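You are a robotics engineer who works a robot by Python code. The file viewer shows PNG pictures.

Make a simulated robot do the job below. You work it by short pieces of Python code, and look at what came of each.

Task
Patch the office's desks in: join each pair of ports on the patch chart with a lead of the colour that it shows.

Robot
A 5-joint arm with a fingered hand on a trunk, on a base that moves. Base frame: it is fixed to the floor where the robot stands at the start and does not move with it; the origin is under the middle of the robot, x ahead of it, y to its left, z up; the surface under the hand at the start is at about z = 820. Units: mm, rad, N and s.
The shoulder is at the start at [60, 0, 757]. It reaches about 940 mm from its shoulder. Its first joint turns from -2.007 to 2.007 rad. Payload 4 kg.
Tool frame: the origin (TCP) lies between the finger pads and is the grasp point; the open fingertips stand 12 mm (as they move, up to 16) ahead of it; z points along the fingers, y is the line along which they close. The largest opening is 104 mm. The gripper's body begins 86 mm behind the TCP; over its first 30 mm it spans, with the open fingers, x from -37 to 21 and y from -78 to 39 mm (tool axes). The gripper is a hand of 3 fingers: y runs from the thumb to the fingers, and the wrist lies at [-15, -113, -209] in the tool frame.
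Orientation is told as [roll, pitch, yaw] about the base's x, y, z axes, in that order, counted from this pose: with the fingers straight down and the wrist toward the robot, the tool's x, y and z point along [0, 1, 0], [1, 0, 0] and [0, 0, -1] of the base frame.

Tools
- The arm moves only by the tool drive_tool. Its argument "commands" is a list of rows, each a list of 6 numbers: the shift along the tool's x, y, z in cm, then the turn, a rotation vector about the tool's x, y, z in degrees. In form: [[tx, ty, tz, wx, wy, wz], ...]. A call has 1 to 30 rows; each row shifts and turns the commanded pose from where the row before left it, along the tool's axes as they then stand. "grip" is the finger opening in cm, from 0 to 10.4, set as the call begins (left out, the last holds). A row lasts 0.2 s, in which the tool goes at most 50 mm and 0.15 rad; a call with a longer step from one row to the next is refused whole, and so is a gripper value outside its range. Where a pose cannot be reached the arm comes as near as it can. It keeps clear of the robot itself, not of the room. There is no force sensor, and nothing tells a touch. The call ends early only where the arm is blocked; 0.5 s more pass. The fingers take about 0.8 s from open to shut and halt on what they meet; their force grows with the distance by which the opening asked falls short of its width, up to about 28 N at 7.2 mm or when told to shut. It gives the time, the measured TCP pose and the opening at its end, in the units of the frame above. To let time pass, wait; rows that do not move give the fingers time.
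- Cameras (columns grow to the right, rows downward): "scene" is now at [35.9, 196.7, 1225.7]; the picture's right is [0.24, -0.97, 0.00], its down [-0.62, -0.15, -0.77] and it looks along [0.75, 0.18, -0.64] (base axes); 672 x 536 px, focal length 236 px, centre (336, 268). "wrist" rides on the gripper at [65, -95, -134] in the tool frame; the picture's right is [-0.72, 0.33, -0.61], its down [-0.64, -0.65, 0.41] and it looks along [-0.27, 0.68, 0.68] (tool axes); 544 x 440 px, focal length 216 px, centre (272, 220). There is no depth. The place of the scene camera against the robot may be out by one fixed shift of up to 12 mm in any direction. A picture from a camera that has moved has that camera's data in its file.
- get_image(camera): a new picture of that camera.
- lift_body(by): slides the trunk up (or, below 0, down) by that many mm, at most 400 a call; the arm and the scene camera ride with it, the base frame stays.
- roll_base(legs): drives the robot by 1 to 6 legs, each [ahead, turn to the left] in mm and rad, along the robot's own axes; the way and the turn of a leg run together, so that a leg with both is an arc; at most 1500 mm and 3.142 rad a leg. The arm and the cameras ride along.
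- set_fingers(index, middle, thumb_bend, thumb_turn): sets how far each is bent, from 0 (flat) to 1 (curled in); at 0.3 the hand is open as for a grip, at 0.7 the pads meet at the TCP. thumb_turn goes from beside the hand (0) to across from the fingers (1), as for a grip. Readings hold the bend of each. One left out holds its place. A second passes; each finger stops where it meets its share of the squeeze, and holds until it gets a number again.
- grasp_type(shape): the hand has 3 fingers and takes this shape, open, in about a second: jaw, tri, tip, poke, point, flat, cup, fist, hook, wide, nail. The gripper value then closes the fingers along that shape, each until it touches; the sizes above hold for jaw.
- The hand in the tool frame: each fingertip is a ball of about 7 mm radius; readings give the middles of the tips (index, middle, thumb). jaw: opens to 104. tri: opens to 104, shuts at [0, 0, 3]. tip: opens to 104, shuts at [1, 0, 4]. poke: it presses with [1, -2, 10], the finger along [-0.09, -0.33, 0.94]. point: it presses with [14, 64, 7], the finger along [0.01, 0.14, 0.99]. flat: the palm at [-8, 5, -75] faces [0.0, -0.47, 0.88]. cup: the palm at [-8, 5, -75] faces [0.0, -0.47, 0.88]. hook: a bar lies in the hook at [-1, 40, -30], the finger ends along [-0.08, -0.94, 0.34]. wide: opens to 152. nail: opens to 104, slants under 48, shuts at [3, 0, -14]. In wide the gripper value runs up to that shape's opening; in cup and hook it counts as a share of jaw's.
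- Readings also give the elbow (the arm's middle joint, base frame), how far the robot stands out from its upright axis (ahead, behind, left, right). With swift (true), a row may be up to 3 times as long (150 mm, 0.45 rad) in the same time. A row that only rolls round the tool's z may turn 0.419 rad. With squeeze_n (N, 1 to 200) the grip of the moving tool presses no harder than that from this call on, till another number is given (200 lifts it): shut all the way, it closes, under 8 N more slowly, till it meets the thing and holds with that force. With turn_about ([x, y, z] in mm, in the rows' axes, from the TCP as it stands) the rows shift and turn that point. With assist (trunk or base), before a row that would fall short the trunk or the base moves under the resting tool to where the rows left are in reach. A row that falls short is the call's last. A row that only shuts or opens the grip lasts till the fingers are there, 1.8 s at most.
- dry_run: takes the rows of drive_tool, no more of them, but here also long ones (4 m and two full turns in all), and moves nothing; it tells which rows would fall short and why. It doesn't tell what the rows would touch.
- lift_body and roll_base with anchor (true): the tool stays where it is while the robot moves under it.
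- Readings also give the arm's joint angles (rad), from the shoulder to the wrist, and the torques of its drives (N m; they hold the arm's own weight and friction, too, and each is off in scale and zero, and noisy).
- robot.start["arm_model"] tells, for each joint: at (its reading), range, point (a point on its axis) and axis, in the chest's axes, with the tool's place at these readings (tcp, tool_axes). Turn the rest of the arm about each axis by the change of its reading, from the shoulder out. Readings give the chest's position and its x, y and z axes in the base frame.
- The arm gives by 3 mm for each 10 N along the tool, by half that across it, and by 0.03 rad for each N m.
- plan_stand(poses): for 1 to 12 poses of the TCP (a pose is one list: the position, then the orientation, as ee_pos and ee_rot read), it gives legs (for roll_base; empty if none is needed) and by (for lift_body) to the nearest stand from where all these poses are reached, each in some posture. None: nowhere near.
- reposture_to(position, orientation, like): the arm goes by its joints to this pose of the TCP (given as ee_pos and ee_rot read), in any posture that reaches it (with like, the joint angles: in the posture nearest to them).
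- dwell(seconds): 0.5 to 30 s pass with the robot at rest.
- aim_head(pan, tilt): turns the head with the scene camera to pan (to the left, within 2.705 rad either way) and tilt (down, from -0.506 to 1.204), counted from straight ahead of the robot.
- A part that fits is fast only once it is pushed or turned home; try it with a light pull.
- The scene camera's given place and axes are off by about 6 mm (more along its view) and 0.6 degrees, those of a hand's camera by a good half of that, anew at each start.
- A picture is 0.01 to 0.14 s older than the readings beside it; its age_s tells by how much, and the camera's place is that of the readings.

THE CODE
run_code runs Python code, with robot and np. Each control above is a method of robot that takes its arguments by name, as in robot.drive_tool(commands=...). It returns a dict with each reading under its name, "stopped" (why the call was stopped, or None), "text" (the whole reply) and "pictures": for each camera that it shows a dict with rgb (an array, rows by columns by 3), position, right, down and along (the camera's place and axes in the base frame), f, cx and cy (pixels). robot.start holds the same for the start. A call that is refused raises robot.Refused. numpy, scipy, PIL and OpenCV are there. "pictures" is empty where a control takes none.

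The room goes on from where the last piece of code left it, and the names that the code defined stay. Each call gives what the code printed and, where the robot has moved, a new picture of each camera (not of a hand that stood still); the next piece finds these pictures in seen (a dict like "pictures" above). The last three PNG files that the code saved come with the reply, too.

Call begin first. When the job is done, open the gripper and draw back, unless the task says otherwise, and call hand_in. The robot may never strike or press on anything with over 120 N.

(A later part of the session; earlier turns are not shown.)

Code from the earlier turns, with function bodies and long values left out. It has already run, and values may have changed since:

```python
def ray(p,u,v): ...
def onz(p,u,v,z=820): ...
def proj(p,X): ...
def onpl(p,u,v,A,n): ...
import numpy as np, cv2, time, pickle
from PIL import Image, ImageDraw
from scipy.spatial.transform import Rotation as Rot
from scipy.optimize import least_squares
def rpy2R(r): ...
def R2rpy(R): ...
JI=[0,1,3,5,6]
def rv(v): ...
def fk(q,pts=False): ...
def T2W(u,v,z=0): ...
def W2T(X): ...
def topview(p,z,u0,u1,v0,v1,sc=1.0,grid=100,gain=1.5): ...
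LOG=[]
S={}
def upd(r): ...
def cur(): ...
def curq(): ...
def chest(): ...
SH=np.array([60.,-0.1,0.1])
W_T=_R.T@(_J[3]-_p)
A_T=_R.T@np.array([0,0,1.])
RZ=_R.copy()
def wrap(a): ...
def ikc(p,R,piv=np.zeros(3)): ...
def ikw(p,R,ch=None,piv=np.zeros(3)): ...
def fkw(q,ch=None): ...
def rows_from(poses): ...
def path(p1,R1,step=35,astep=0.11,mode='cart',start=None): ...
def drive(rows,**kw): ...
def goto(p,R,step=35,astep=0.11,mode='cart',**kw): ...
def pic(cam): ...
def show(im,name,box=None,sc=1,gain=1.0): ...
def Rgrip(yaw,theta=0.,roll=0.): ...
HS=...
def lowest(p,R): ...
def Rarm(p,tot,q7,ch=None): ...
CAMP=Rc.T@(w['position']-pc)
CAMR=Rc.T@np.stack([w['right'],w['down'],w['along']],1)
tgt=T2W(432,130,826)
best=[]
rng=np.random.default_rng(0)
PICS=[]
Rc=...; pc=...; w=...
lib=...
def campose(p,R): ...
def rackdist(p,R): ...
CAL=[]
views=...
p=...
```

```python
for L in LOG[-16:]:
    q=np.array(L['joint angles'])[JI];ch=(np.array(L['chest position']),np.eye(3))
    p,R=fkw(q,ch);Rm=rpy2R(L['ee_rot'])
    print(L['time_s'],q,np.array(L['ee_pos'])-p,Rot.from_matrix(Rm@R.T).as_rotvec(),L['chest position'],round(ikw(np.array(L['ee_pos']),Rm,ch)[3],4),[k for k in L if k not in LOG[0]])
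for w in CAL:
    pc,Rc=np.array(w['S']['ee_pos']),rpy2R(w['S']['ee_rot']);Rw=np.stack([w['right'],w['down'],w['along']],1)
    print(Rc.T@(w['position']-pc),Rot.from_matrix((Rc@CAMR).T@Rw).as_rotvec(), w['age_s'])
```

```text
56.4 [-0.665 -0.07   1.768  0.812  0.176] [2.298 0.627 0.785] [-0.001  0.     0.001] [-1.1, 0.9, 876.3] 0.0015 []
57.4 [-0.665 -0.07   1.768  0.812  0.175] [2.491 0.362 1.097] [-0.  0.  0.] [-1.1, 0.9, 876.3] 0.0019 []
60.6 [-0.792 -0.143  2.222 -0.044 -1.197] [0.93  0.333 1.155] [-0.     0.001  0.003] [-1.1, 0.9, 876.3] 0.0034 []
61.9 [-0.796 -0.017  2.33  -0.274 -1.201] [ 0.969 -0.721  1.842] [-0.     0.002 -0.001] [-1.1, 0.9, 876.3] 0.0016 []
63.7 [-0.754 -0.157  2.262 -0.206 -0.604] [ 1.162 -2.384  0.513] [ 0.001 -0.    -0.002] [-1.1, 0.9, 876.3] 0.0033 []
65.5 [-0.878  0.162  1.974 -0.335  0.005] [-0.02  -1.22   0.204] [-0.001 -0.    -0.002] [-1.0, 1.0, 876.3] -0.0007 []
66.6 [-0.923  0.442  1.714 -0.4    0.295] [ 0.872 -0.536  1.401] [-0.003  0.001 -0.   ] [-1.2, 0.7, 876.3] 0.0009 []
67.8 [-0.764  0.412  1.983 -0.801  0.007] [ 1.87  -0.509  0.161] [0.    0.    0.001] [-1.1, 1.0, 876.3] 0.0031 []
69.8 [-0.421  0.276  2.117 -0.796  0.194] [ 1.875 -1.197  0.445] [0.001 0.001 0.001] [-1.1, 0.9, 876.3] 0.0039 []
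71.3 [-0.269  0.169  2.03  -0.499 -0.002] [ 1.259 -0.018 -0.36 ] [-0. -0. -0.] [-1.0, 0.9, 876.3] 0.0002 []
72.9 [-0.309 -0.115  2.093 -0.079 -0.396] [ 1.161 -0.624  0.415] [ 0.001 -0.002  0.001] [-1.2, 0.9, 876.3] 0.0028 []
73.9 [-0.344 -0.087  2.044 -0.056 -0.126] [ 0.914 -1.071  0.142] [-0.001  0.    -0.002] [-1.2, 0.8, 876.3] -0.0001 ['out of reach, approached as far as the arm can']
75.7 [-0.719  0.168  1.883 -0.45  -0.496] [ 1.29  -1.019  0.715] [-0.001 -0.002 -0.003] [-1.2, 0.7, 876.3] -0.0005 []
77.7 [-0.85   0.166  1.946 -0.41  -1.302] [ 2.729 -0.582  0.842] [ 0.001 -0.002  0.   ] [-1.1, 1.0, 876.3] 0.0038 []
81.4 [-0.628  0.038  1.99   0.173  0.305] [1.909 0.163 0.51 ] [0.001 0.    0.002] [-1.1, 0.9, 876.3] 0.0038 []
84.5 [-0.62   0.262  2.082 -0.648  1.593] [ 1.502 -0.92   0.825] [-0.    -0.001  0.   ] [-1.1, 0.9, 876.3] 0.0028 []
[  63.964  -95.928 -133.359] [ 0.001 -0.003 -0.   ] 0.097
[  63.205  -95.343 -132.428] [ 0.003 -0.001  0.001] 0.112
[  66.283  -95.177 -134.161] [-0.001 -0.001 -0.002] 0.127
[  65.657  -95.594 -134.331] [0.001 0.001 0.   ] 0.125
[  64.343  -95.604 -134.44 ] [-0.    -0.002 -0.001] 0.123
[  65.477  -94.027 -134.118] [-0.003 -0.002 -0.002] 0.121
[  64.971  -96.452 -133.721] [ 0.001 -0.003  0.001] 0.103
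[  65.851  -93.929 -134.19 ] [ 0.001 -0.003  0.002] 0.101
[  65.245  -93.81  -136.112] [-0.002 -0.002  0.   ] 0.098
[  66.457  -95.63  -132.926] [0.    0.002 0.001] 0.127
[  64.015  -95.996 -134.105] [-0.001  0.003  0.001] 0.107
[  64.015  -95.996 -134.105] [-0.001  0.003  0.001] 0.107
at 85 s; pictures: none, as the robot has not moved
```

View /workdir/runs/start0/a.png

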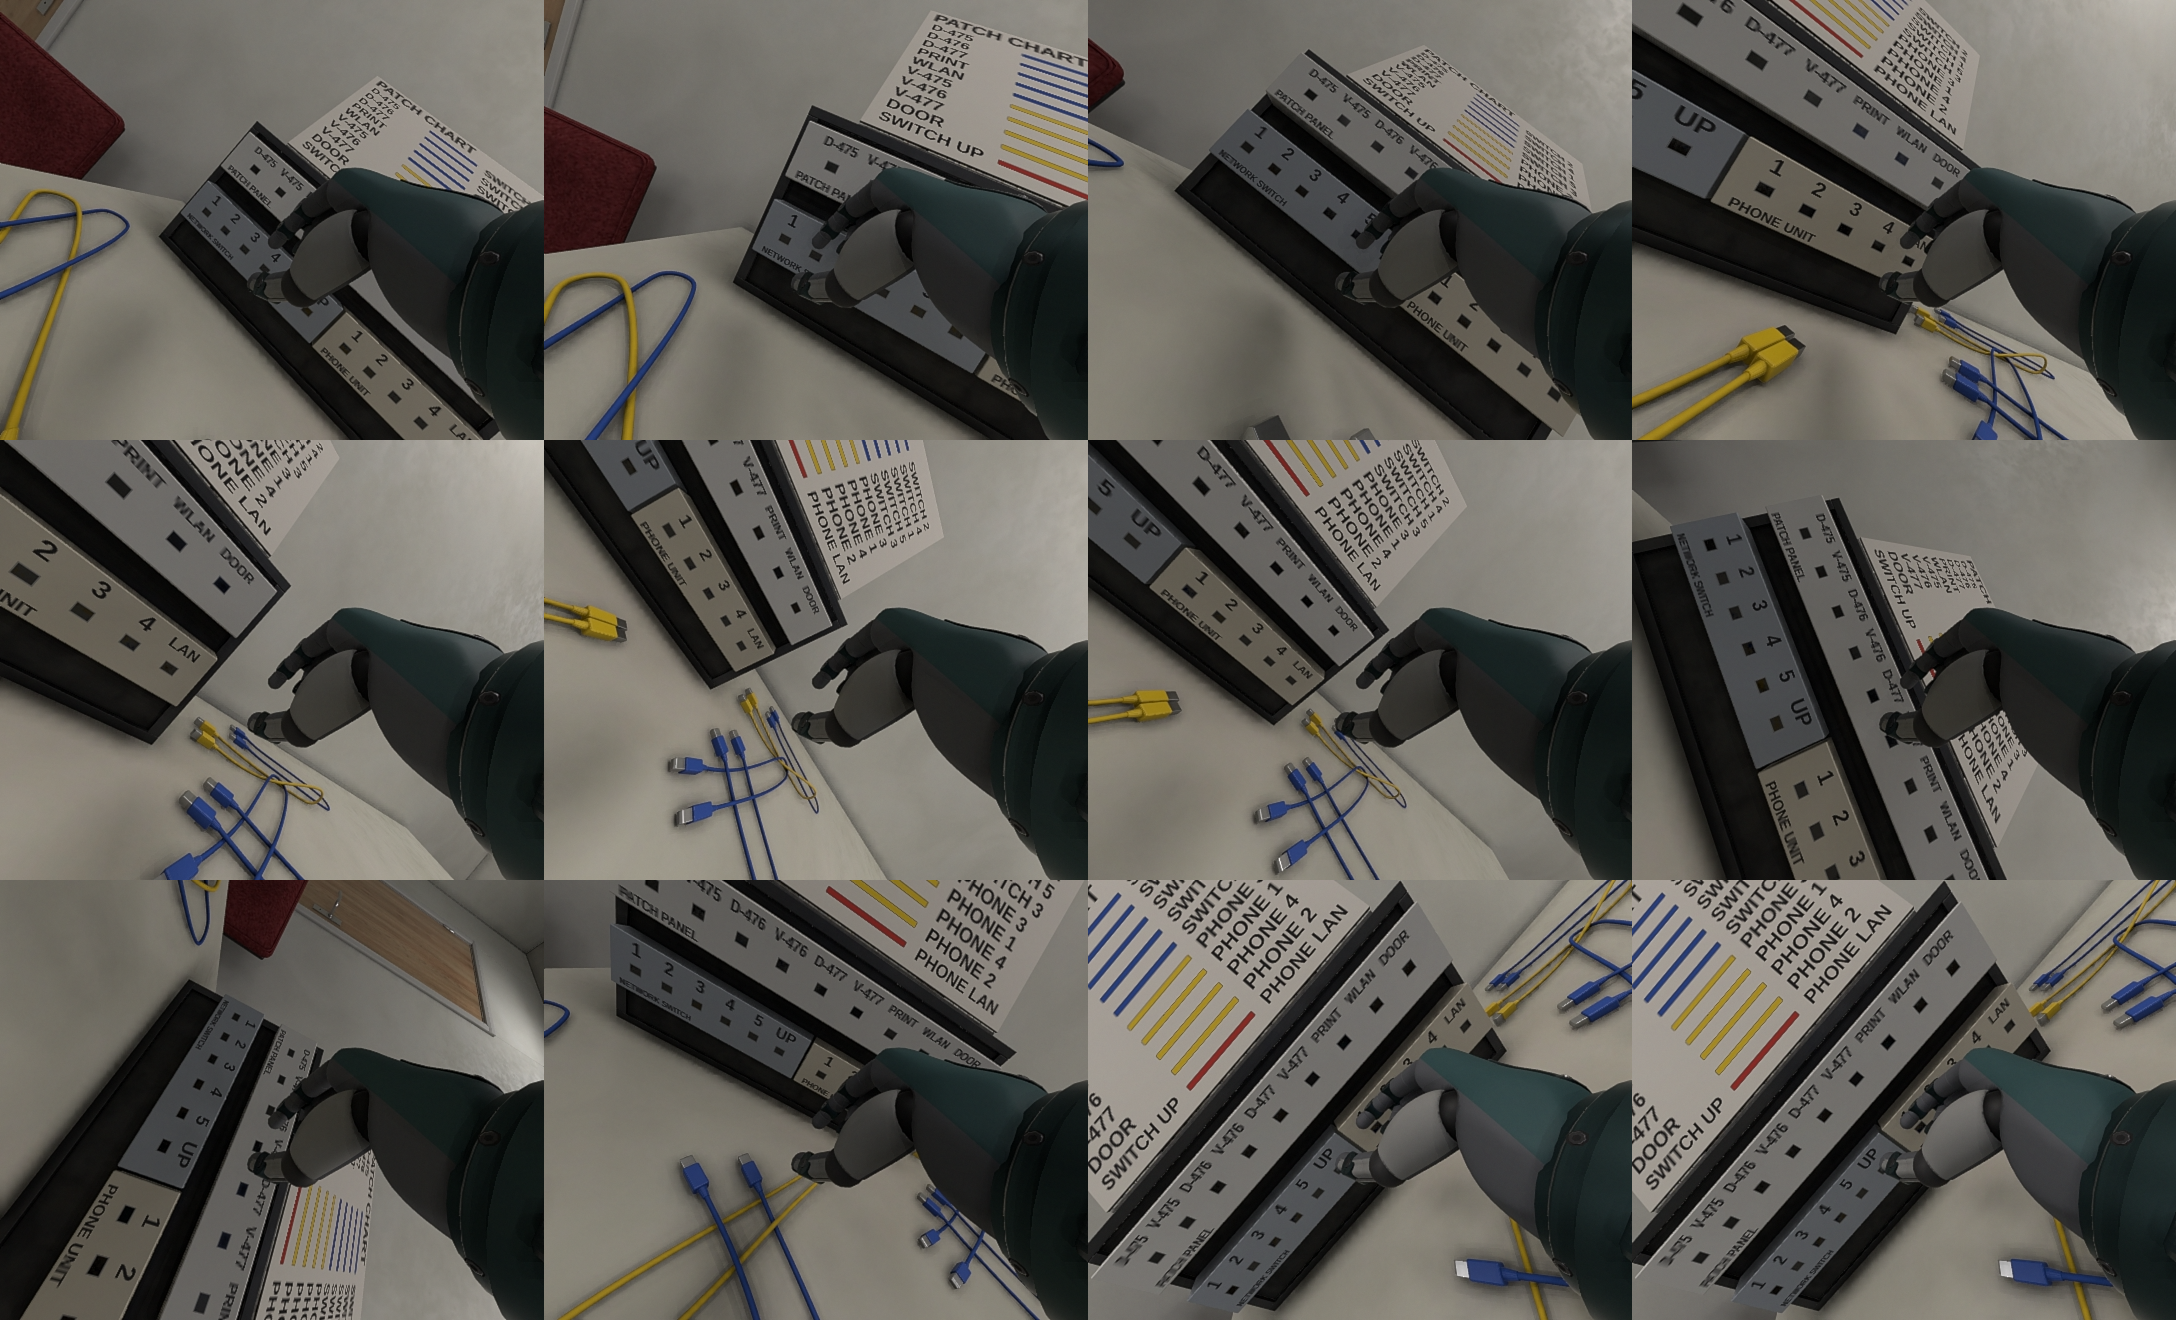

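```python
print([ (L['time_s'],L['out of reach, approached as far as the arm can']) for L in LOG if 'out of reach, approached as far as the arm can' in L])
CAL=CAL[:11]
def faceview(p,u,v0=-130,v1=440,z0=840,z1=1080,sc=2.0):
    H=int((z1-z0)*sc);W=int((v1-v0)*sc)
    vv,zz=np.meshgrid(v1-(np.arange(W)+.5)/sc,z1-(np.arange(H)+.5)/sc)
    X=T2W(u+0*vv,vv,zz); uv=proj(p,X); ok=((X-p['position'])@p['along'])>1
    im=cv2.remap(p['rgb'],(uv[...,0]-.5).astype('f4'),(uv[...,1]-.5).astype('f4'),cv2.INTER_CUBIC); im[~ok]=0
    return im
# hand mask from the spread over the pictures
st=np.stack([c['rgb'].astype('f4') for c in CAL+PICS]); st/=st[:,250:330,470:530].mean((1,2,3),keepdims=True)
sd=st.std(0).mean(-1); HM=cv2.dilate(cv2.morphologyEx((sd<0.42).astype('u1'),cv2.MORPH_OPEN,np.ones((3,3))),np.ones((9,9)))
HM=np.zeros((440,544),'u1');cv2.fillPoly(HM,[np.array([[242,280],[262,264],[263,232],[325,175],[340,160],[400,168],[510,200],[544,190],[544,440],[490,440],[445,375],[370,280],[310,315],[255,305]])],1)
for c in CAL: c['m']=c['rgb']*(1-HM[...,None])
for u in range(745,780,3):
    F=np.stack([faceview(dict(c,rgb=c['m']),u,sc=1).astype('f4').mean(-1) for c in CAL]);M=F>3
    Hh=np.stack([f-cv2.GaussianBlur(f,(0,0),4) for f in F]);M=np.stack([cv2.erode(m.astype('u1'),np.ones((15,15))) for m in M]).astype(bool)
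    mean=(Hh*M).sum(0)/np.maximum(M.sum(0),1); print(u,(mean[60:100,30:540]**2).mean(),(mean[150:195,30:540]**2).mean())
```

```text
[(73.9, "row 3 (row 3: the arm can't take that pose from this posture; short by 9.0 mm and 0.052 rad)")]
745 73.8626557416676 80.9261978929023
748 65.34776036072935 70.12643903190558
751 64.33504483570404 61.22995206556861
754 58.405379852106 59.03915922210531
757 51.803408199151995 52.21004492026374
760 46.793768383200614 43.3595369769994
763 43.30994549904733 39.048458667676016
766 37.20473047380669 34.49735455706544
769 34.12401826627514 32.19342288205108
772 31.43105592117482 30.945980611539603
775 30.670473096090518 28.025438529012796
778 27.556221909966414 25.68158916773665
at 85 s; pictures: none, as the robot has not moved
```

```python
for u in range(724,752,2):
    F=np.stack([faceview(dict(c,rgb=c['m']),u,sc=1).astype('f4').mean(-1) for c in CAL]);M=F>3
    Hh=np.stack([f-cv2.GaussianBlur(f,(0,0),4) for f in F]);M=np.stack([cv2.erode(m.astype('u1'),np.ones((15,15))) for m in M]).astype(bool)
    mean=(Hh*M).sum(0)/np.maximum(M.sum(0),1); print(u,(mean[60:100,30:540]**2).mean(),(mean[150:195,30:540]**2).mean())
show(np.vstack([faceview(CAL[i],742,sc=2) for i in (7,9,10)]),'a.png',gain=1.6)
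```

```text
724 63.18823272717765 55.57633286364689
726 63.935762112551885 57.11795793091986
728 71.17418519140305 62.665970376418166
730 69.73717571121686 63.3292967375577
732 72.08504294060698 70.93443922932612
734 77.26487239852447 73.01091462806049
736 75.72599341228496 74.84982140473709
738 78.27866193491145 81.36095429064677
740 85.39949711939806 83.86103902685757
742 74.22921183297545 82.88540949697301
744 77.58293033931567 78.83789617447204
746 72.65106410753882 76.85223044376309
748 65.34776036072935 70.12643903190558
750 63.32491587456465 66.15709591681505
at 85 s; pictures: a.png
```

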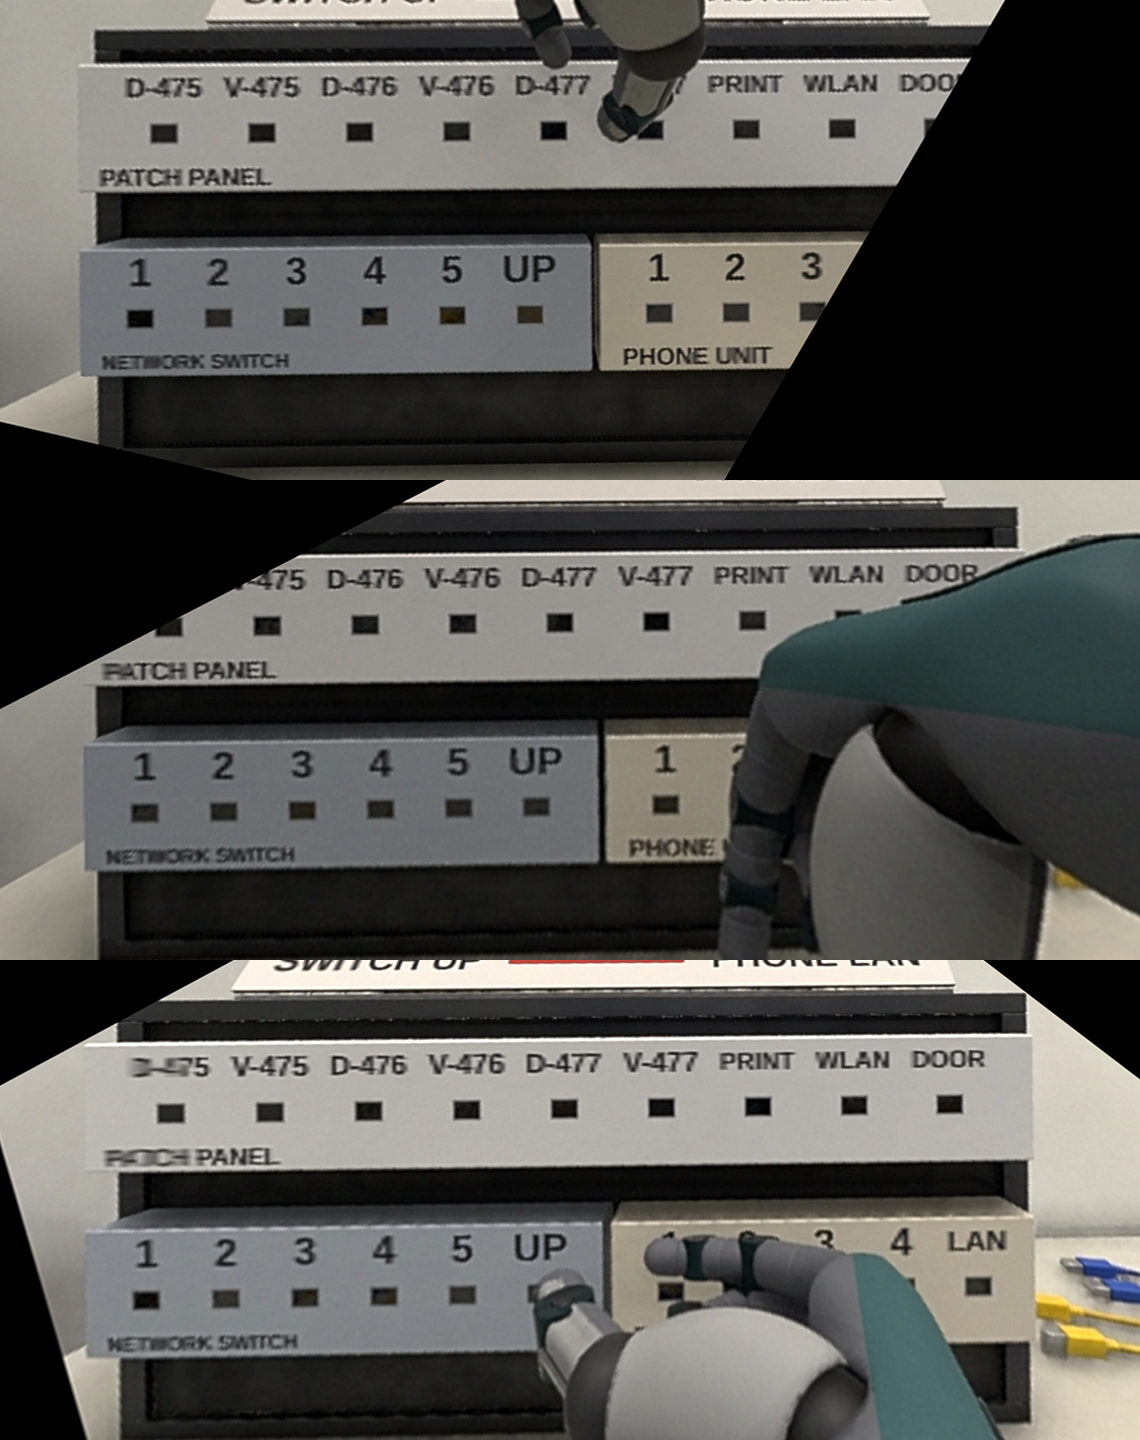

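```python
lib=r'''
NAMES=['D475','V475','D476','V476','D477','V477','PRINT','WLAN','DOOR','S1','S2','S3','S4','S5','SUP','P1','P2','P3','P4','PLAN']
def portgrid(g):
    # g: u0, slope, vU, pU, zU, vS, pS, zL, vP, pP, du(lower)
    v=np.r_[g[2]-g[3]*np.arange(9),g[5]-g[6]*np.arange(6),g[8]-g[9]*np.arange(5)]
    z=np.r_[[g[4]]*9,[g[7]]*11]; u=g[0]+g[1]*(v-160)+np.r_[[0]*9,[g[10]]*11]
    return T2W(u,v,z)
def patch(p,C,ex,ey,w,h,sc,interp=cv2.INTER_CUBIC,img=None):
    xx,yy=np.meshgrid((np.arange(int(w*sc))+.5)/sc-w/2,(np.arange(int(h*sc))+.5)/sc-h/2)
    X=C+xx[...,None]*ex+yy[...,None]*ey; uv=proj(p,X); uv[((X-p['position'])@p['along'])<5]=-99
    return cv2.remap(p['rgb'] if img is None else img,(uv[...,0]-.5).astype('f4'),(uv[...,1]-.5).astype('f4'),interp),uv
def findports(p,PW,mask=None,rad=9,full=False):
    out={}; ex=-T2W(0,1,0); ey=np.array([0,0,-1.]); sc=4; H,W=p['rgb'].shape[:2]
    for i,C in enumerate(PW):
        if (C-p['position'])@p['along']<30: continue
        c=proj(p,C)
        if not(6<c[0]<W-6 and 6<c[1]<H-6): continue
        w_,h_=20+2*rad,16+2*rad
        im,uv=patch(p,C,ex,ey,w_,h_,sc); g=im.astype('f4').mean(-1)
        bad=(uv[...,0]<1)|(uv[...,0]>W-1)|(uv[...,1]<1)|(uv[...,1]>H-1)
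        if mask is not None: bad|=patch(p,C,ex,ey,w_,h_,sc,cv2.INTER_NEAREST,mask)[0]>0
        T=np.ones((16*sc,20*sc),'f4'); T[14:50,14:66]=0; T=cv2.GaussianBlur(T,(0,0),2.5)
        m=cv2.matchTemplate(g,T,cv2.TM_CCOEFF_NORMED); _,mx,_,(x,y)=cv2.minMaxLoc(m)
        if mx<0.86 or bad[y+6:y+58,x+6:x+74].any(): continue
        sub=g[y:y+64,x:x+80]; bg=np.median(np.r_[sub[:4].ravel(),sub[-4:].ravel(),sub[:,:4].ravel(),sub[:,-4:].ravel()]); fg=np.percentile(sub[22:42,24:56],75)
        wgt=np.clip(((bg-sub)/(bg-fg)-0.2)/0.6,0,1); wgt[:5]=0;wgt[-5:]=0;wgt[:,:5]=0;wgt[:,-5:]=0
        yy,xx=np.mgrid[:64,:80]; cx_=(wgt*xx).sum()/wgt.sum(); cy_=(wgt*yy).sum()/wgt.sum()
        X=C+((x+cx_+.5)/sc-w_/2)*ex+((y+cy_+.5)/sc-h_/2)*ey
        out[i]=(proj(p,X),mx,wgt[28:36].sum()/8/sc,wgt[:,32:48].sum()/16/sc) if full else proj(p,X)
    return out
'''
open('lib3.py','w').write(lib);exec(lib)
G=np.array([741,0,357,48.7,1010,368,39,917,108,38.7,0.])
OBS=[findports(c,portgrid(G),HM,full=True) for c in CAL]
print([len(o) for o in OBS], np.median([v[2:] for o in OBS for v in o.values()],0))
def camcorr(c,x,k=None):
    Rw=Rot.from_matrix(np.stack([c['right'],c['down'],c['along']],1)).as_matrix()
    pos=c['position']+Rw@x[:3]; Rw=Rw@rv(x[3:6])
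    if k is not None: pos=pos+k[:3]; Rw=Rw@rv(k[3:])
    return dict(c,position=pos,right=Rw[:,0],down=Rw[:,1],along=Rw[:,2],f=c['f']*(1+x[6]))
def res(x,per=False):
    PW=portgrid(x[:11]);r=[]
    for j,(c,o) in enumerate(zip(CAL,OBS)):
        k=x[21+6*j:27+6*j] if per else None
        cc=camcorr(c,x[11:18],k); ii=list(o); uv=proj(cc,PW[ii]); d=(uv-[272,220])/215.5
        uv=uv+215.5*d*(d**2).sum(1,keepdims=True)*x[18]+x[19:21]
        r.append((uv-np.array([o[i][0] for i in ii])).ravel()/0.2)
        if per: r.append(k/np.array([.6,.6,.6,.0015,.0015,.0015]))
    return np.concatenate(r)
x0=np.r_[G,np.zeros(10)]
f=least_squares(res,x0,x_scale='jac');print(f.x,f.x[14:19]*1000,np.sqrt((f.fun**2).mean())*.2)
f2=least_squares(lambda x:res(x,True),np.r_[f.x,np.zeros(6*len(CAL))],x_scale='jac');print(f2.x[:21],f2.x[14:19]*1000,np.sqrt((f2.fun**2).mean())*.2);print(f2.x[21:].reshape(-1,6)*[1,1,1,1e3,1e3,1e3])
print(np.sqrt(np.diag(np.linalg.inv(f2.jac.T@f2.jac)))[:21])
```

```text
[9, 3, 9, 9, 3, 10, 11, 15, 13, 12, 15] [12.808  8.954]
[ 743.153   -0.008  362.376   50.011 1009.254  374.877   39.936  914.36   108.056   40.035   -0.012   -3.699    3.15   -11.526    0.002    0.002    0.01
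    0.017    0.001    0.272    1.267] [ 2.016  1.867  9.744 16.906  0.621] 0.5411018534201676
[ 742.501   -0.009  361.358   49.9   1009.476  374.309   39.915  914.685  107.841   39.902   -0.014   -2.814    1.314   -8.388   -0.001   -0.001    0.01
    0.002    0.       0.069    0.205] [-0.699 -1.315  9.775  2.492  0.076] 0.07443300283312937
[[ 0.4    0.459  0.377  0.696  0.785  0.427]
 [-0.561  0.212 -1.447 -1.901 -1.477 -0.65 ]
 [-0.657  0.457  0.512  1.356 -0.441  1.218]
 [-0.448  0.024 -0.237 -0.012 -0.128 -0.742]
 [-0.498  0.247  0.621  0.987  0.084  0.127]
 [-0.272 -0.097  0.173  0.209 -0.199  0.626]
 [ 0.875  0.506  0.228  0.075  1.104  0.222]
 [ 0.508 -0.653 -0.082 -0.834  0.554 -2.084]
 [ 0.12  -0.098 -0.07  -0.142 -0.164  0.12 ]
 [-0.228 -1.028  0.062 -0.767  0.158  0.463]
 [ 0.761 -0.028 -0.138  0.335 -0.274  0.272]]
[1.316 0.001 0.798 0.112 0.398 0.831 0.096 0.491 0.426 0.096 0.186 0.642 0.519 1.317 0.001 0.001 0.001 0.003 0.001 0.383 0.334]
at 85 s; pictures: none, as the robot has not moved
```

```python
def Rcam(c): return Rot.from_matrix(np.stack([c['right'],c['down'],c['along']],1)).as_matrix()
def mkcam(pos,Rw,c=None,f=215.5):
    d=dict(c) if c else dict(f=f,cx=272.,cy=220.); d.update(position=pos,right=Rw[:,0],down=Rw[:,1],along=Rw[:,2]); return d
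ALL=CAL+PICS
# nominal mount from the averaged readings
CAMP=np.mean([rpy2R(c['S']['ee_rot']).T@(c['position']-np.array(c['S']['ee_pos'])) for c in ALL],0)
CAMR=Rot.from_matrix([rpy2R(c['S']['ee_rot']).T@Rcam(c) for c in ALL]).mean().as_matrix()
print(CAMP,CAMR.T)
CAMP=(CAMP+[65,-95,-134])/2
def toolpose(c):
    R1=rpy2R(c['S']['ee_rot']);p1=np.array(c['S']['ee_pos']); R2=Rcam(c)@CAMR.T
    R=Rot.from_matrix([R1,R2]).mean().as_matrix(); p2=c['position']-R@CAMP
    return (p1+p2)/2,R
for c in PICS+[]:
    o=findports(c,portgrid(f2.x[:11]),HM,full=True);print(len(o))
    if len(o)>3: CAL.append(c);OBS.append(o)
TP=[toolpose(c) for c in CAL]
def grid2(x):
    v=np.r_[200-50*np.arange(9),x[4]-40*np.arange(6),x[5]-40*np.arange(5)];z=np.r_[[x[6]]*9,[0]*11]
    return np.stack([x[0]-np.sin(x[3])*v,x[1]+np.cos(x[3])*v,x[2]+z],1)
def res(x):
    PW=grid2(x[:7]);r=[]
    for j,(c,o) in enumerate(zip(CAL,OBS)):
        k=x[13+6*j:19+6*j];p,R=TP[j];p=p+k[:3];R=rv(k[3:])@R
        cc=mkcam(p+R@(CAMP+x[7:10]),R@CAMR@rv(x[10:13]));ii=list(o)
        r.append((proj(cc,PW[ii])-np.array([o[i][0] for i in ii])).ravel()/0.1)
        r.append(k/np.array([.5,.5,.5,.001,.001,.001]))
    return np.concatenate(r)
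x0=np.r_[T2W(742,161,914.5),0.454,213,-53.5,95,np.zeros(6+6*len(CAL))]
f3=least_squares(res,x0,x_scale='jac');print(f3.x[:13],f3.x[[3,10,11,12]]*1000,np.sqrt((f3.fun**2).mean()));print(f3.x[13:].reshape(-1,6)*[1,1,1,1e3,1e3,1e3])
print(np.sqrt(np.diag(np.linalg.inv(f3.jac.T@f3.jac)))[:13])
KP=CAMP+f3.x[7:10];KR=CAMR@rv(f3.x[10:13]);print(KP)
TC=mkcam(KP,KR)
c=CAL[4];I=show(c,None,(220,200,320,320),10,2.0);d=ImageDraw.Draw(I)
for t in c['S']['fingertips']:
    uv=(proj(TC,t)-[220,200])*10;r_=7*215.5/((t-KP)@KR[:,2])*10;d.ellipse([uv[0]-r_,uv[1]-r_,uv[0]+r_,uv[1]+r_],outline='red')
I.save('a.png');print([c['S']['fingertips'] for c in CAL[3:7]])
```

```text
[  65.22   -95.217 -133.816] [[-0.719  0.326 -0.614]
 [-0.64  -0.653  0.404]
 [-0.269  0.684  0.678]]
10
7
[602.017 466.381 914.884   0.455 212.998 -53.979  94.982   3.332  -6.112  -2.591  -0.001  -0.001   0.01 ] [455.461  -0.612  -1.482  10.178] 0.5837560746371822
[[ 0.912  0.471  0.231  0.066 -0.246  0.036]
 [-0.004  0.403 -2.276 -1.151  0.059  0.154]
 [-1.013  1.044  0.476  0.13  -0.182  1.475]
 [-0.562  0.167 -0.137 -0.957 -0.434 -0.064]
 [-0.546  0.098  0.725 -0.52  -0.394  0.277]
 [ 0.28  -0.152  0.407 -0.145 -0.217  0.086]
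 [ 0.753  0.462  0.269 -0.297 -0.158  0.079]
 [ 0.674 -0.203  0.122 -0.972 -0.832  0.394]
 [-0.256 -0.453  0.379  0.169  0.111 -0.21 ]
 [-0.151 -0.73   0.475 -0.113 -0.48  -0.007]
 [ 0.574 -0.103 -0.34   0.07   0.09   0.065]
 [-0.083 -1.18  -0.562  3.272  2.215 -2.751]
 [-0.578  0.176  0.229  0.062 -0.435  0.136]]
[0.427 0.345 0.26  0.001 0.036 0.032 0.028 0.238 0.343 0.472 0.001 0.001 0.   ]
[  68.442 -101.22  -136.499]
[[[0.0, 22.4, 4.4], [-8.6, -3.4, -47.2], [0.4, -22.3, 2.8]], [[0.0, 22.4, 4.4], [-8.6, -3.4, -47.2], [0.4, -22.3, 2.8]], [[0.0, 22.4, 4.4], [-8.6, -3.4, -47.2], [0.4, -22.3, 2.8]], [[0.0, 22.4, 4.4], [-8.6, -3.4, -47.2], [0.4, -22.3, 2.8]]]
at 85 s; pictures: a.png
```

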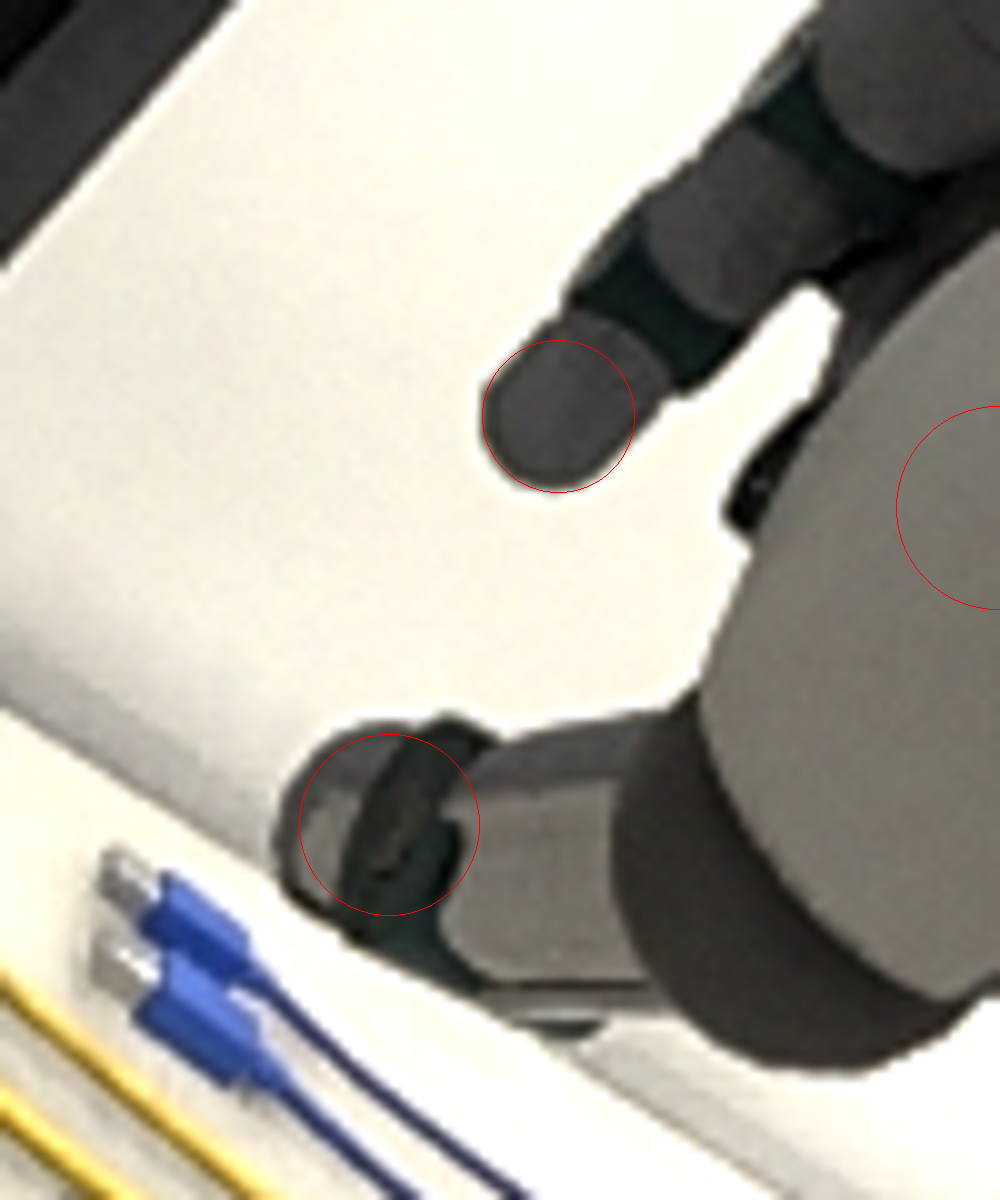

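```python
PSI=float(f3.x[3]);PORTS=grid2(f3.x[:7]);PT_=W2T(PORTS);UF=PT_[0,0]
print(PSI,dict(zip(NAMES,np.round(PT_,1).tolist())))
lib=r'''
def Rcam(c): return Rot.from_matrix(np.stack([c['right'],c['down'],c['along']],1)).as_matrix()
def mkcam(pos,Rw,c=None,f=215.5):
    d=dict(c) if c else dict(f=f,cx=272.,cy=220.); d.update(position=pos,right=Rw[:,0],down=Rw[:,1],along=Rw[:,2]); return d
def toolpose(c):
    R1=rpy2R(c['S']['ee_rot']);p1=np.array(c['S']['ee_pos']); R2=Rcam(c)@CAMR.T
    R=Rot.from_matrix([R1,R2]).mean().as_matrix(); p2=c['position']-R@CAMP
    return (p1+p2)/2,R
def wcam(c=None,pnp=True,verbose=False):
    "a wrist picture with the calibrated camera pose; refined on the ports that it shows"
    c=c or pic('wrist'); p,R=toolpose(c); cc=mkcam(p+R@KP,R@KR,c); n=0
    if pnp:
        o=findports(cc,PORTS,HM,rad=4); n=len(o)
        if n>=2:
            ii=list(o);uv=np.array([o[i] for i in ii])
            def res(k):
                R2=rv(k[3:])@R; return np.r_[(proj(mkcam(p+k[:3]+R2@KP,R2@KR),PORTS[ii])-uv).ravel()/0.12,k/np.array([.7,.7,.7,.0012,.0012,.0012])]
            f=least_squares(res,np.zeros(6),x_scale=[1,1,1,.002,.002,.002],loss='soft_l1',f_scale=1.5); k=f.x
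            if verbose: print('pnp',n,k[:3],k[3:]*1000,'rms',np.sqrt((f.fun[:-6]**2).mean())*.12)
            p=p+k[:3];R=rv(k[3:])@R; cc=mkcam(p+R@KP,R@KR,c)
    cc['tp']=p;cc['tR']=R;cc['np']=n
    return cc
def chroma(rgb,col):
    a=rgb.astype('f4');R_,G_,B_=a[...,0],a[...,1],a[...,2]
    if col=='y': return ((R_+G_)/2-B_)/((R_+G_)/2+8)
    if col=='b': return (B_-(R_+G_)/2)/(B_+8)
    return (R_-(G_+B_)/2)/(R_+8)
def boxpts(x0,x1,w,h): return np.array([[x,y,z] for x in(x0,x1) for y in(-w/2,w/2) for z in(-h/2,h/2)])
def ring(x,r,n=10): a=np.arange(n)*2*np.pi/n; return np.stack([x+0*a,r*np.cos(a),r*np.sin(a)],1)
def rbox(x0,x1,w,h,r):
    d=np.array([[1,0,0],[0,1,0],[0,0,1],[.707,.707,0],[.707,0,.707],[0,.707,.707]])
    B=boxpts(x0+r,x1-r,w-2*r,h-2*r);sg=np.sign(B-[(x0+x1)/2,0,0]); return (B[:,None]+sg[:,None]*d[None]*r).reshape(-1,3)
def sdhull(uv,XY):
    h=uv[cv2.convexHull(uv.astype('f4'),returnPoints=False)[:,0]]; e=np.roll(h,-1,0)-h; l=np.linalg.norm(e,axis=1); k=l>1e-6; h=h[k];e=e[k]/l[k,None]
    n=np.stack([e[:,1],-e[:,0]],1); 
    if ((h.mean(0)-h[0])@n[0])>0: n=-n
    return (XY@n.T-(h*n).sum(1)).max(-1)
def plugR(yaw,pitch=0,roll=0): return rv([0,0,yaw+PSI])@rv([0,-pitch,0])@rv([roll,0,0])
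'''
open('lib4.py','w').write(lib);exec(lib)
V=[wcam(c,verbose=True) for c in PICS]
def model(d):
    L,W,H,r,bl,r0,r1=d
    return [rbox(-L,0,W,H,r),np.r_[ring(-L,r0),ring(-L-bl,r1)]]
def fitres(x,out=False):
    P0=T2W(x[0],x[1],x[3]+x[6]/2);R=plugR(x[2]);r=[]
    for c,(box,A) in zip(V,ROI):
        yy,xx=np.mgrid[box[1]:box[3],box[0]:box[2]];XY=np.stack([xx+.5,yy+.5],-1)
        parts=model(x[4:11])+[np.r_[ring(-x[4],x[11]),ring(-x[4]-60,x[11])]]
        sd=np.min([sdhull(proj(c,P0+m@R.T),XY) for m in parts],0)
        r.append((1/(1+np.exp(np.clip(sd/0.4,-30,30)))-A).ravel())
    return np.concatenate(r)
x0=np.array([432,135,1.57,820,24,15,12,1.2,9,3.6,2.8,2.3])
print(W2T(onz(V[1],150,85,829)),W2T(onz(V[1],115,150,829)))
x0[:2]=W2T(onz(V[1],150,90,828))[:2]
ROI=[]
for c in V:
    uv=proj(c,T2W(x0[0],x0[1],826)+boxpts(-34,4,22,18)@plugR(1.57).T);box=np.r_[uv.min(0),uv.max(0)].astype(int);box=np.clip(box,0,439)
    A=chroma(c['rgb'],'y')[box[1]:box[3],box[0]:box[2]];print(box,np.percentile(A,[10,50,80,95]));ROI.append((box,np.clip((A-0.15)/0.6,0,1)))
f=least_squares(fitres,x0,x_scale=[1,1,.05,1,1,1,1,1,1,1,1,1],diff_step=None,loss='soft_l1',f_scale=.3);print(f.x)
def draw(c,P0,R,I,box,sc,parts,col='red'):
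    d=ImageDraw.Draw(I)
    for m in parts:
        uv=(proj(c,P0+m@R.T)-box[:2])*sc
        if len(m)==8:
            for i in range(8):
                for j in (1,2,4):
                    if i<i^j: d.line([tuple(uv[i]),tuple(uv[i^j])],fill=col)
        else:
            h=cv2.convexHull(uv.astype('f4'))[:,0];d.line([tuple(a) for a in np.r_[h,h[:1]]],fill=col)
x=f.x;ims=[]
for c in V:
    P0=T2W(x[0],x[1],x[3]+x[6]/2);R=plugR(x[2]);ce=proj(c,P0-R[:,0]*8);hw=30*215.5/((P0-c['position'])@c['along'])*1.3;box=np.r_[ce-hw,ce+hw].astype(int);sc=800/(box[2]-box[0]);box[3]=box[1]+box[2]-box[0]
    I=show(c,None,box,sc,1.5);draw(c,P0,R,I,box,sc,model(x[4:11])+[boxpts(0,14,12,8)]);ims.append(np.array(I)[:795,:795])
show(np.hstack(ims),'a.png')
```

```text
0.4554611867047423 {'D475': [745.8, 354.0, 1009.9], 'V475': [745.8, 304.0, 1009.9], 'D476': [745.8, 254.0, 1009.9], 'V476': [745.8, 204.0, 1009.9], 'D477': [745.8, 154.0, 1009.9], 'V477': [745.8, 104.0, 1009.9], 'PRINT': [745.8, 54.0, 1009.9], 'WLAN': [745.8, 4.0, 1009.9], 'DOOR': [745.8, -46.0, 1009.9], 'S1': [745.8, 367.0, 914.9], 'S2': [745.8, 327.0, 914.9], 'S3': [745.8, 287.0, 914.9], 'S4': [745.8, 247.0, 914.9], 'S5': [745.8, 207.0, 914.9], 'SUP': [745.8, 167.0, 914.9], 'P1': [745.8, 100.0, 914.9], 'P2': [745.8, 60.0, 914.9], 'P3': [745.8, 20.0, 914.9], 'P4': [745.8, -20.0, 914.9], 'PLAN': [745.8, -60.0, 914.9]}
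pnp 10 [-0.187 -1.06  -0.62 ] [ 3.592  1.986 -3.36 ] rms 0.046783219180662576
pnp 7 [-0.633  0.173  0.246] [ 0.052 -0.336  0.105] rms 0.015944734288745176
[420.129 137.988 829.   ] [425.044 112.185 829.   ]
[  0  11  50 137] [0.027 0.1   0.299 0.711]
[ 20  43 184 189] [0.098 0.122 0.679 0.748]
[423.905 135.014   1.688 824.148  22.6    14.464   9.25   -0.      6.294   8.56   -0.024  -3.051]
at 85 s; pictures: a.png
```

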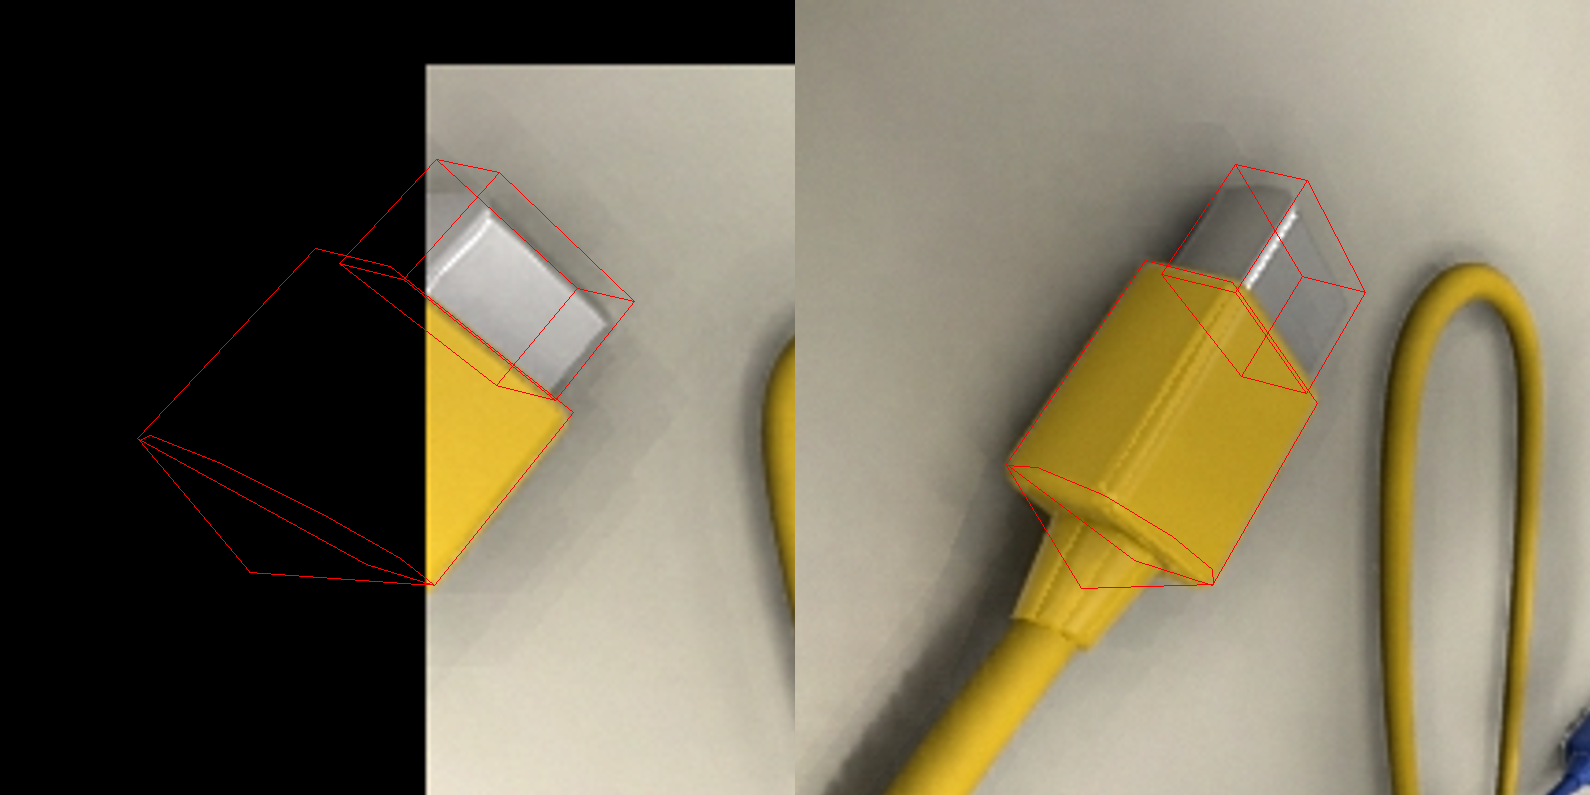

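```python
lib=r'''
def campose(p,R): return mkcam(p+R@KP,R@KR)
def rackdist(p,R):
    X=W2T(p+HS[:,:3]@R.T); d=[]
    for lo,hi in (([UF,-95,885],[1000,400,1045]),([768,-110,800],[1000,425,1400])):
        d.append(np.linalg.norm(np.maximum(np.maximum(np.array(lo)-X,X-np.array(hi)),0),axis=1)-HS[:,3])
    d=np.min(d,0); return d.min(),int(d.argmin())
SHORT='out of reach, approached as far as the arm can'
def drive(rows,settle=1,**kw):
    rows=list(rows)+[[0.]*6]*settle
    for i in range(0,len(rows),30):
        r=upd(robot.drive_tool(commands=rows[i:i+30],**kw))
        if SHORT in r: print('SHORT',r[SHORT]);break
        if r['stopped']: break
    return r
def goto(p,R,step=35,astep=0.10,mode='cart',zmin=None,rmin=None,**kw):
    p=np.asarray(p,float)
    for k in range(3):
        rows,poses=path(p,R,step,astep,mode)
        if zmin is not None and min(lowest(*x)[0] for x in poses[1:])<zmin: raise ValueError('too low %s'%(min(lowest(*x) for x in poses[1:]),))
        if rmin is not None and min(rackdist(*x)[0] for x in poses[1:])<rmin: raise ValueError('too near the rack %s'%(min(rackdist(*x) for x in poses[1:]),))
        r=drive(rows,**kw)
        if r['stopped']: raise RuntimeError('stopped '+str(r['stopped']))
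        if SHORT not in r: break
        step*=.7;astep*=.7
    pc,Rc=cur(); e=np.linalg.norm(pc-p); ea=Rot.from_matrix(Rc.T@poses[-1][1]).magnitude()
    if e>5 or ea>0.02: print('goto off by',pc-p,round(ea,3))
    return r
'''
open('lib4.py','a').write(lib);exec(lib)
tgt=T2W(424,123,826)
cands=[]
for i in range(9000):
    p=T2W(rng.uniform(380,620),rng.uniform(-20,260),rng.uniform(860,940));tot=rng.uniform(1.7,3.3);q7=rng.uniform(-1.6,1.6)
    R=Rarm(p,tot,q7)
    if lowest(p,R)[0]<848: continue
    c=campose(p,R);uv=proj(c,tgt);d=c['position']-tgt
    if -d@c['along']>0 and 70<uv[0]<210 and 70<uv[1]<370 and ikw(p,R)[1]: cands.append((np.linalg.norm(d),d/np.linalg.norm(d),p,R))
sel=[]
for want in ([0,0,1],[-.3,.6,.7],[-.3,-.7,.6],[.3,0.1,.9]):
    wv=T2W(*want);b=min(cands,key=lambda c:c[0]/100+3*np.linalg.norm(c[1]-wv/np.linalg.norm(wv)));sel.append(b);print(b[0],W2T(b[1]),W2T(b[2]),ikw(b[2],b[3])[0])
p=T2W(580,120,980);goto(p,Rarm(p,2.0,0.5),zmin=850,rmin=20)
V=[V[1]]
for b in sel:
    goto(b[2]+[0,0,60],b[3],zmin=845);goto(b[2],b[3],zmin=840);V.append(wcam(verbose=True));goto(b[2]+[0,0,60],b[3],zmin=840)
show(np.vstack([np.hstack([v['rgb'] for v in V[i:i+2]]) for i in (1,3)]),'a.png')
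```

```text
154.29044100391081 [-0.061 -0.065  0.996] [558.586 151.643 873.334] [-0.848  0.16   1.866  0.538 -1.304]
159.4358369380383 [-0.542  0.253  0.802] [502.154 167.963 873.339] [-0.867 -0.073  2.245  0.059 -0.472]
114.48176242509311 [-0.552 -0.541  0.635] [536.746 107.979 878.03 ] [-0.788 -0.067  2.373 -0.245 -1.397]
215.39114375749122 [0.285 0.063 0.956] [556.181  79.65  872.924] [-0.631  0.241  1.695  0.837  0.003]
pnp 5 [-0.185 -0.178  0.795] [ 0.008 -0.463 -0.008] rms 0.013322035099014274
pnp 8 [-0.969  0.24   0.214] [-0.094 -0.303  0.528] rms 0.011069792894473471
SHORT row 1 (row 1: the arm can't take that pose from this posture; short by 10.0 mm and 0.017 rad)
pnp 8 [0.081 0.768 0.727] [ 0.037 -0.284  0.446] rms 0.012270672444961349
pnp 6 [ 0.143  0.464 -0.338] [-3.118 -0.303  0.632] rms 0.03344898402985538
at 110 s; pictures: scene, wrist, a.png
```

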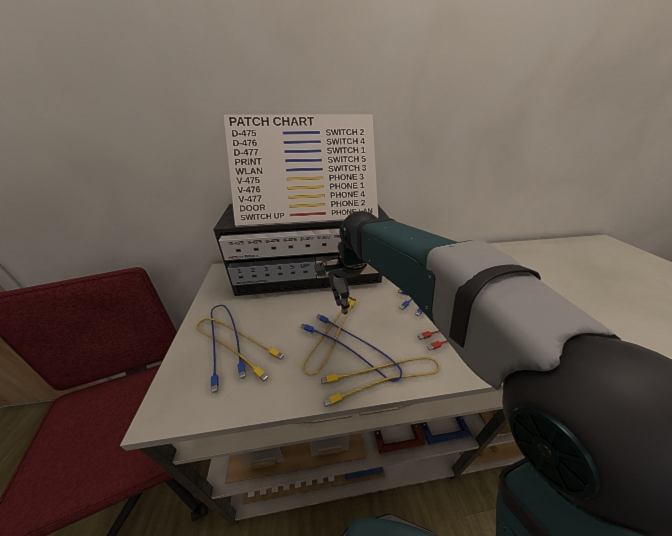

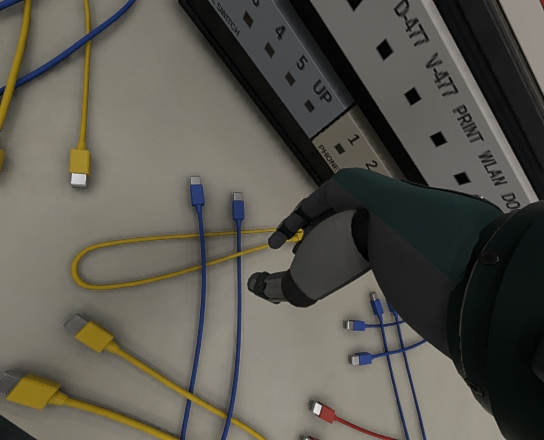

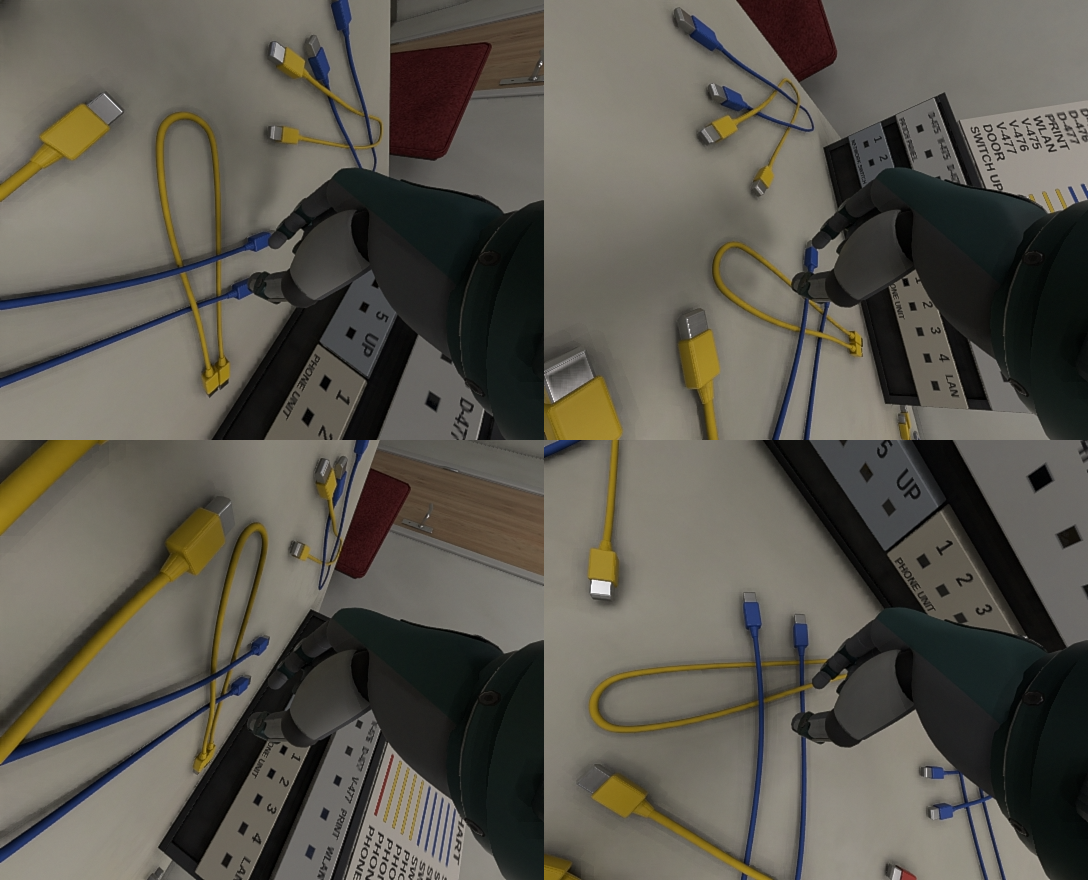

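```python
def fitres(x):
    P0=T2W(x[0],x[1],x[3]+x[6]/2);R=plugR(x[2],x[12],x[13]);r=[]
    for j,(c,(box,A,M)) in enumerate(zip(V,ROI)):
        yy,xx=np.mgrid[box[1]:box[3],box[0]:box[2]];XY=np.stack([xx+.5,yy+.5],-1)[M]
        parts=model(x[4:11])+[np.r_[ring(-x[4],x[11]),ring(-x[4]-25,x[11])]]
        Pj=P0+x[14+3*j:17+3*j]
        nose=sdhull(proj(c,Pj+boxpts(0,12,12,8)@R.T),XY) if (c['position']-Pj)@R[:,0]>0 else XY[:,0]*0+99
        sd=np.min([sdhull(proj(c,Pj+m@R.T),XY) for m in parts],0);sd=np.maximum(sd,-nose)
        r.append((1/(1+np.exp(np.clip(sd/0.4,-30,30)))-A[M]).ravel());r.append(x[14+3*j:17+3*j]/.3*.5)
    return np.concatenate(r)
x0=np.r_[423.9,135,1.69,822,24,15,11,1.2,9,3.6,2.8,2.3,0,0,np.zeros(15)]
ROI=[]
for c in V:
    uv=proj(c,T2W(x0[0],x0[1],828)+boxpts(-37,4,22,18)@plugR(1.69).T);box=np.r_[uv.min(0),uv.max(0)].astype(int);box=np.clip(box,0,439)
    yy,xx=np.mgrid[box[1]:box[3],box[0]:box[2]];M=sdhull(uv,np.stack([xx+.5,yy+.5],-1))<0
    A=chroma(c['rgb'],'y')[box[1]:box[3],box[0]:box[2]];lo,hi=np.percentile(A[M],[20,85]);ROI.append((box,np.clip((A-lo)/(hi-lo),0,1),M))
f=least_squares(fitres,x0,x_scale=np.r_[1,1,.05,[1]*9,.05,.05,[1]*15],loss='soft_l1',f_scale=.3,max_nfev=30);print(f.x)
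x=f.x;ims=[]
for j,c in enumerate(V):
    P0=T2W(x[0],x[1],x[3]+x[6]/2)+x[14+3*j:17+3*j];R=plugR(x[2],x[12],x[13]);ce=proj(c,P0-R[:,0]*8);hw=30*215.5/((P0-c['position'])@c['along'])*1.1;box=np.r_[ce-hw,ce+hw].astype(int);sc=520/(box[2]-box[0]);box[3]=box[1]+box[2]-box[0]
    I=show(c,None,box,sc,1.5);draw(c,P0,R,I,box,sc,model(x[4:11])+[boxpts(0,12,12,8)]);ims.append(np.array(I)[:515,:515])
ims.append(ims[0]*0)
show(np.vstack([np.hstack(ims[:3]),np.hstack(ims[3:])]),'a.png')
```

```text
[425.43  137.55    1.663 820.293  25.863  14.877  11.801   1.828   9.912   4.575   2.963   2.423  -0.011   0.014   0.03   -0.068   0.557  -0.037  -0.005
   0.059  -0.039  -0.064  -0.      0.173  -0.022  -0.27   -0.091   0.275  -0.087]
at 110 s; pictures: a.png
```

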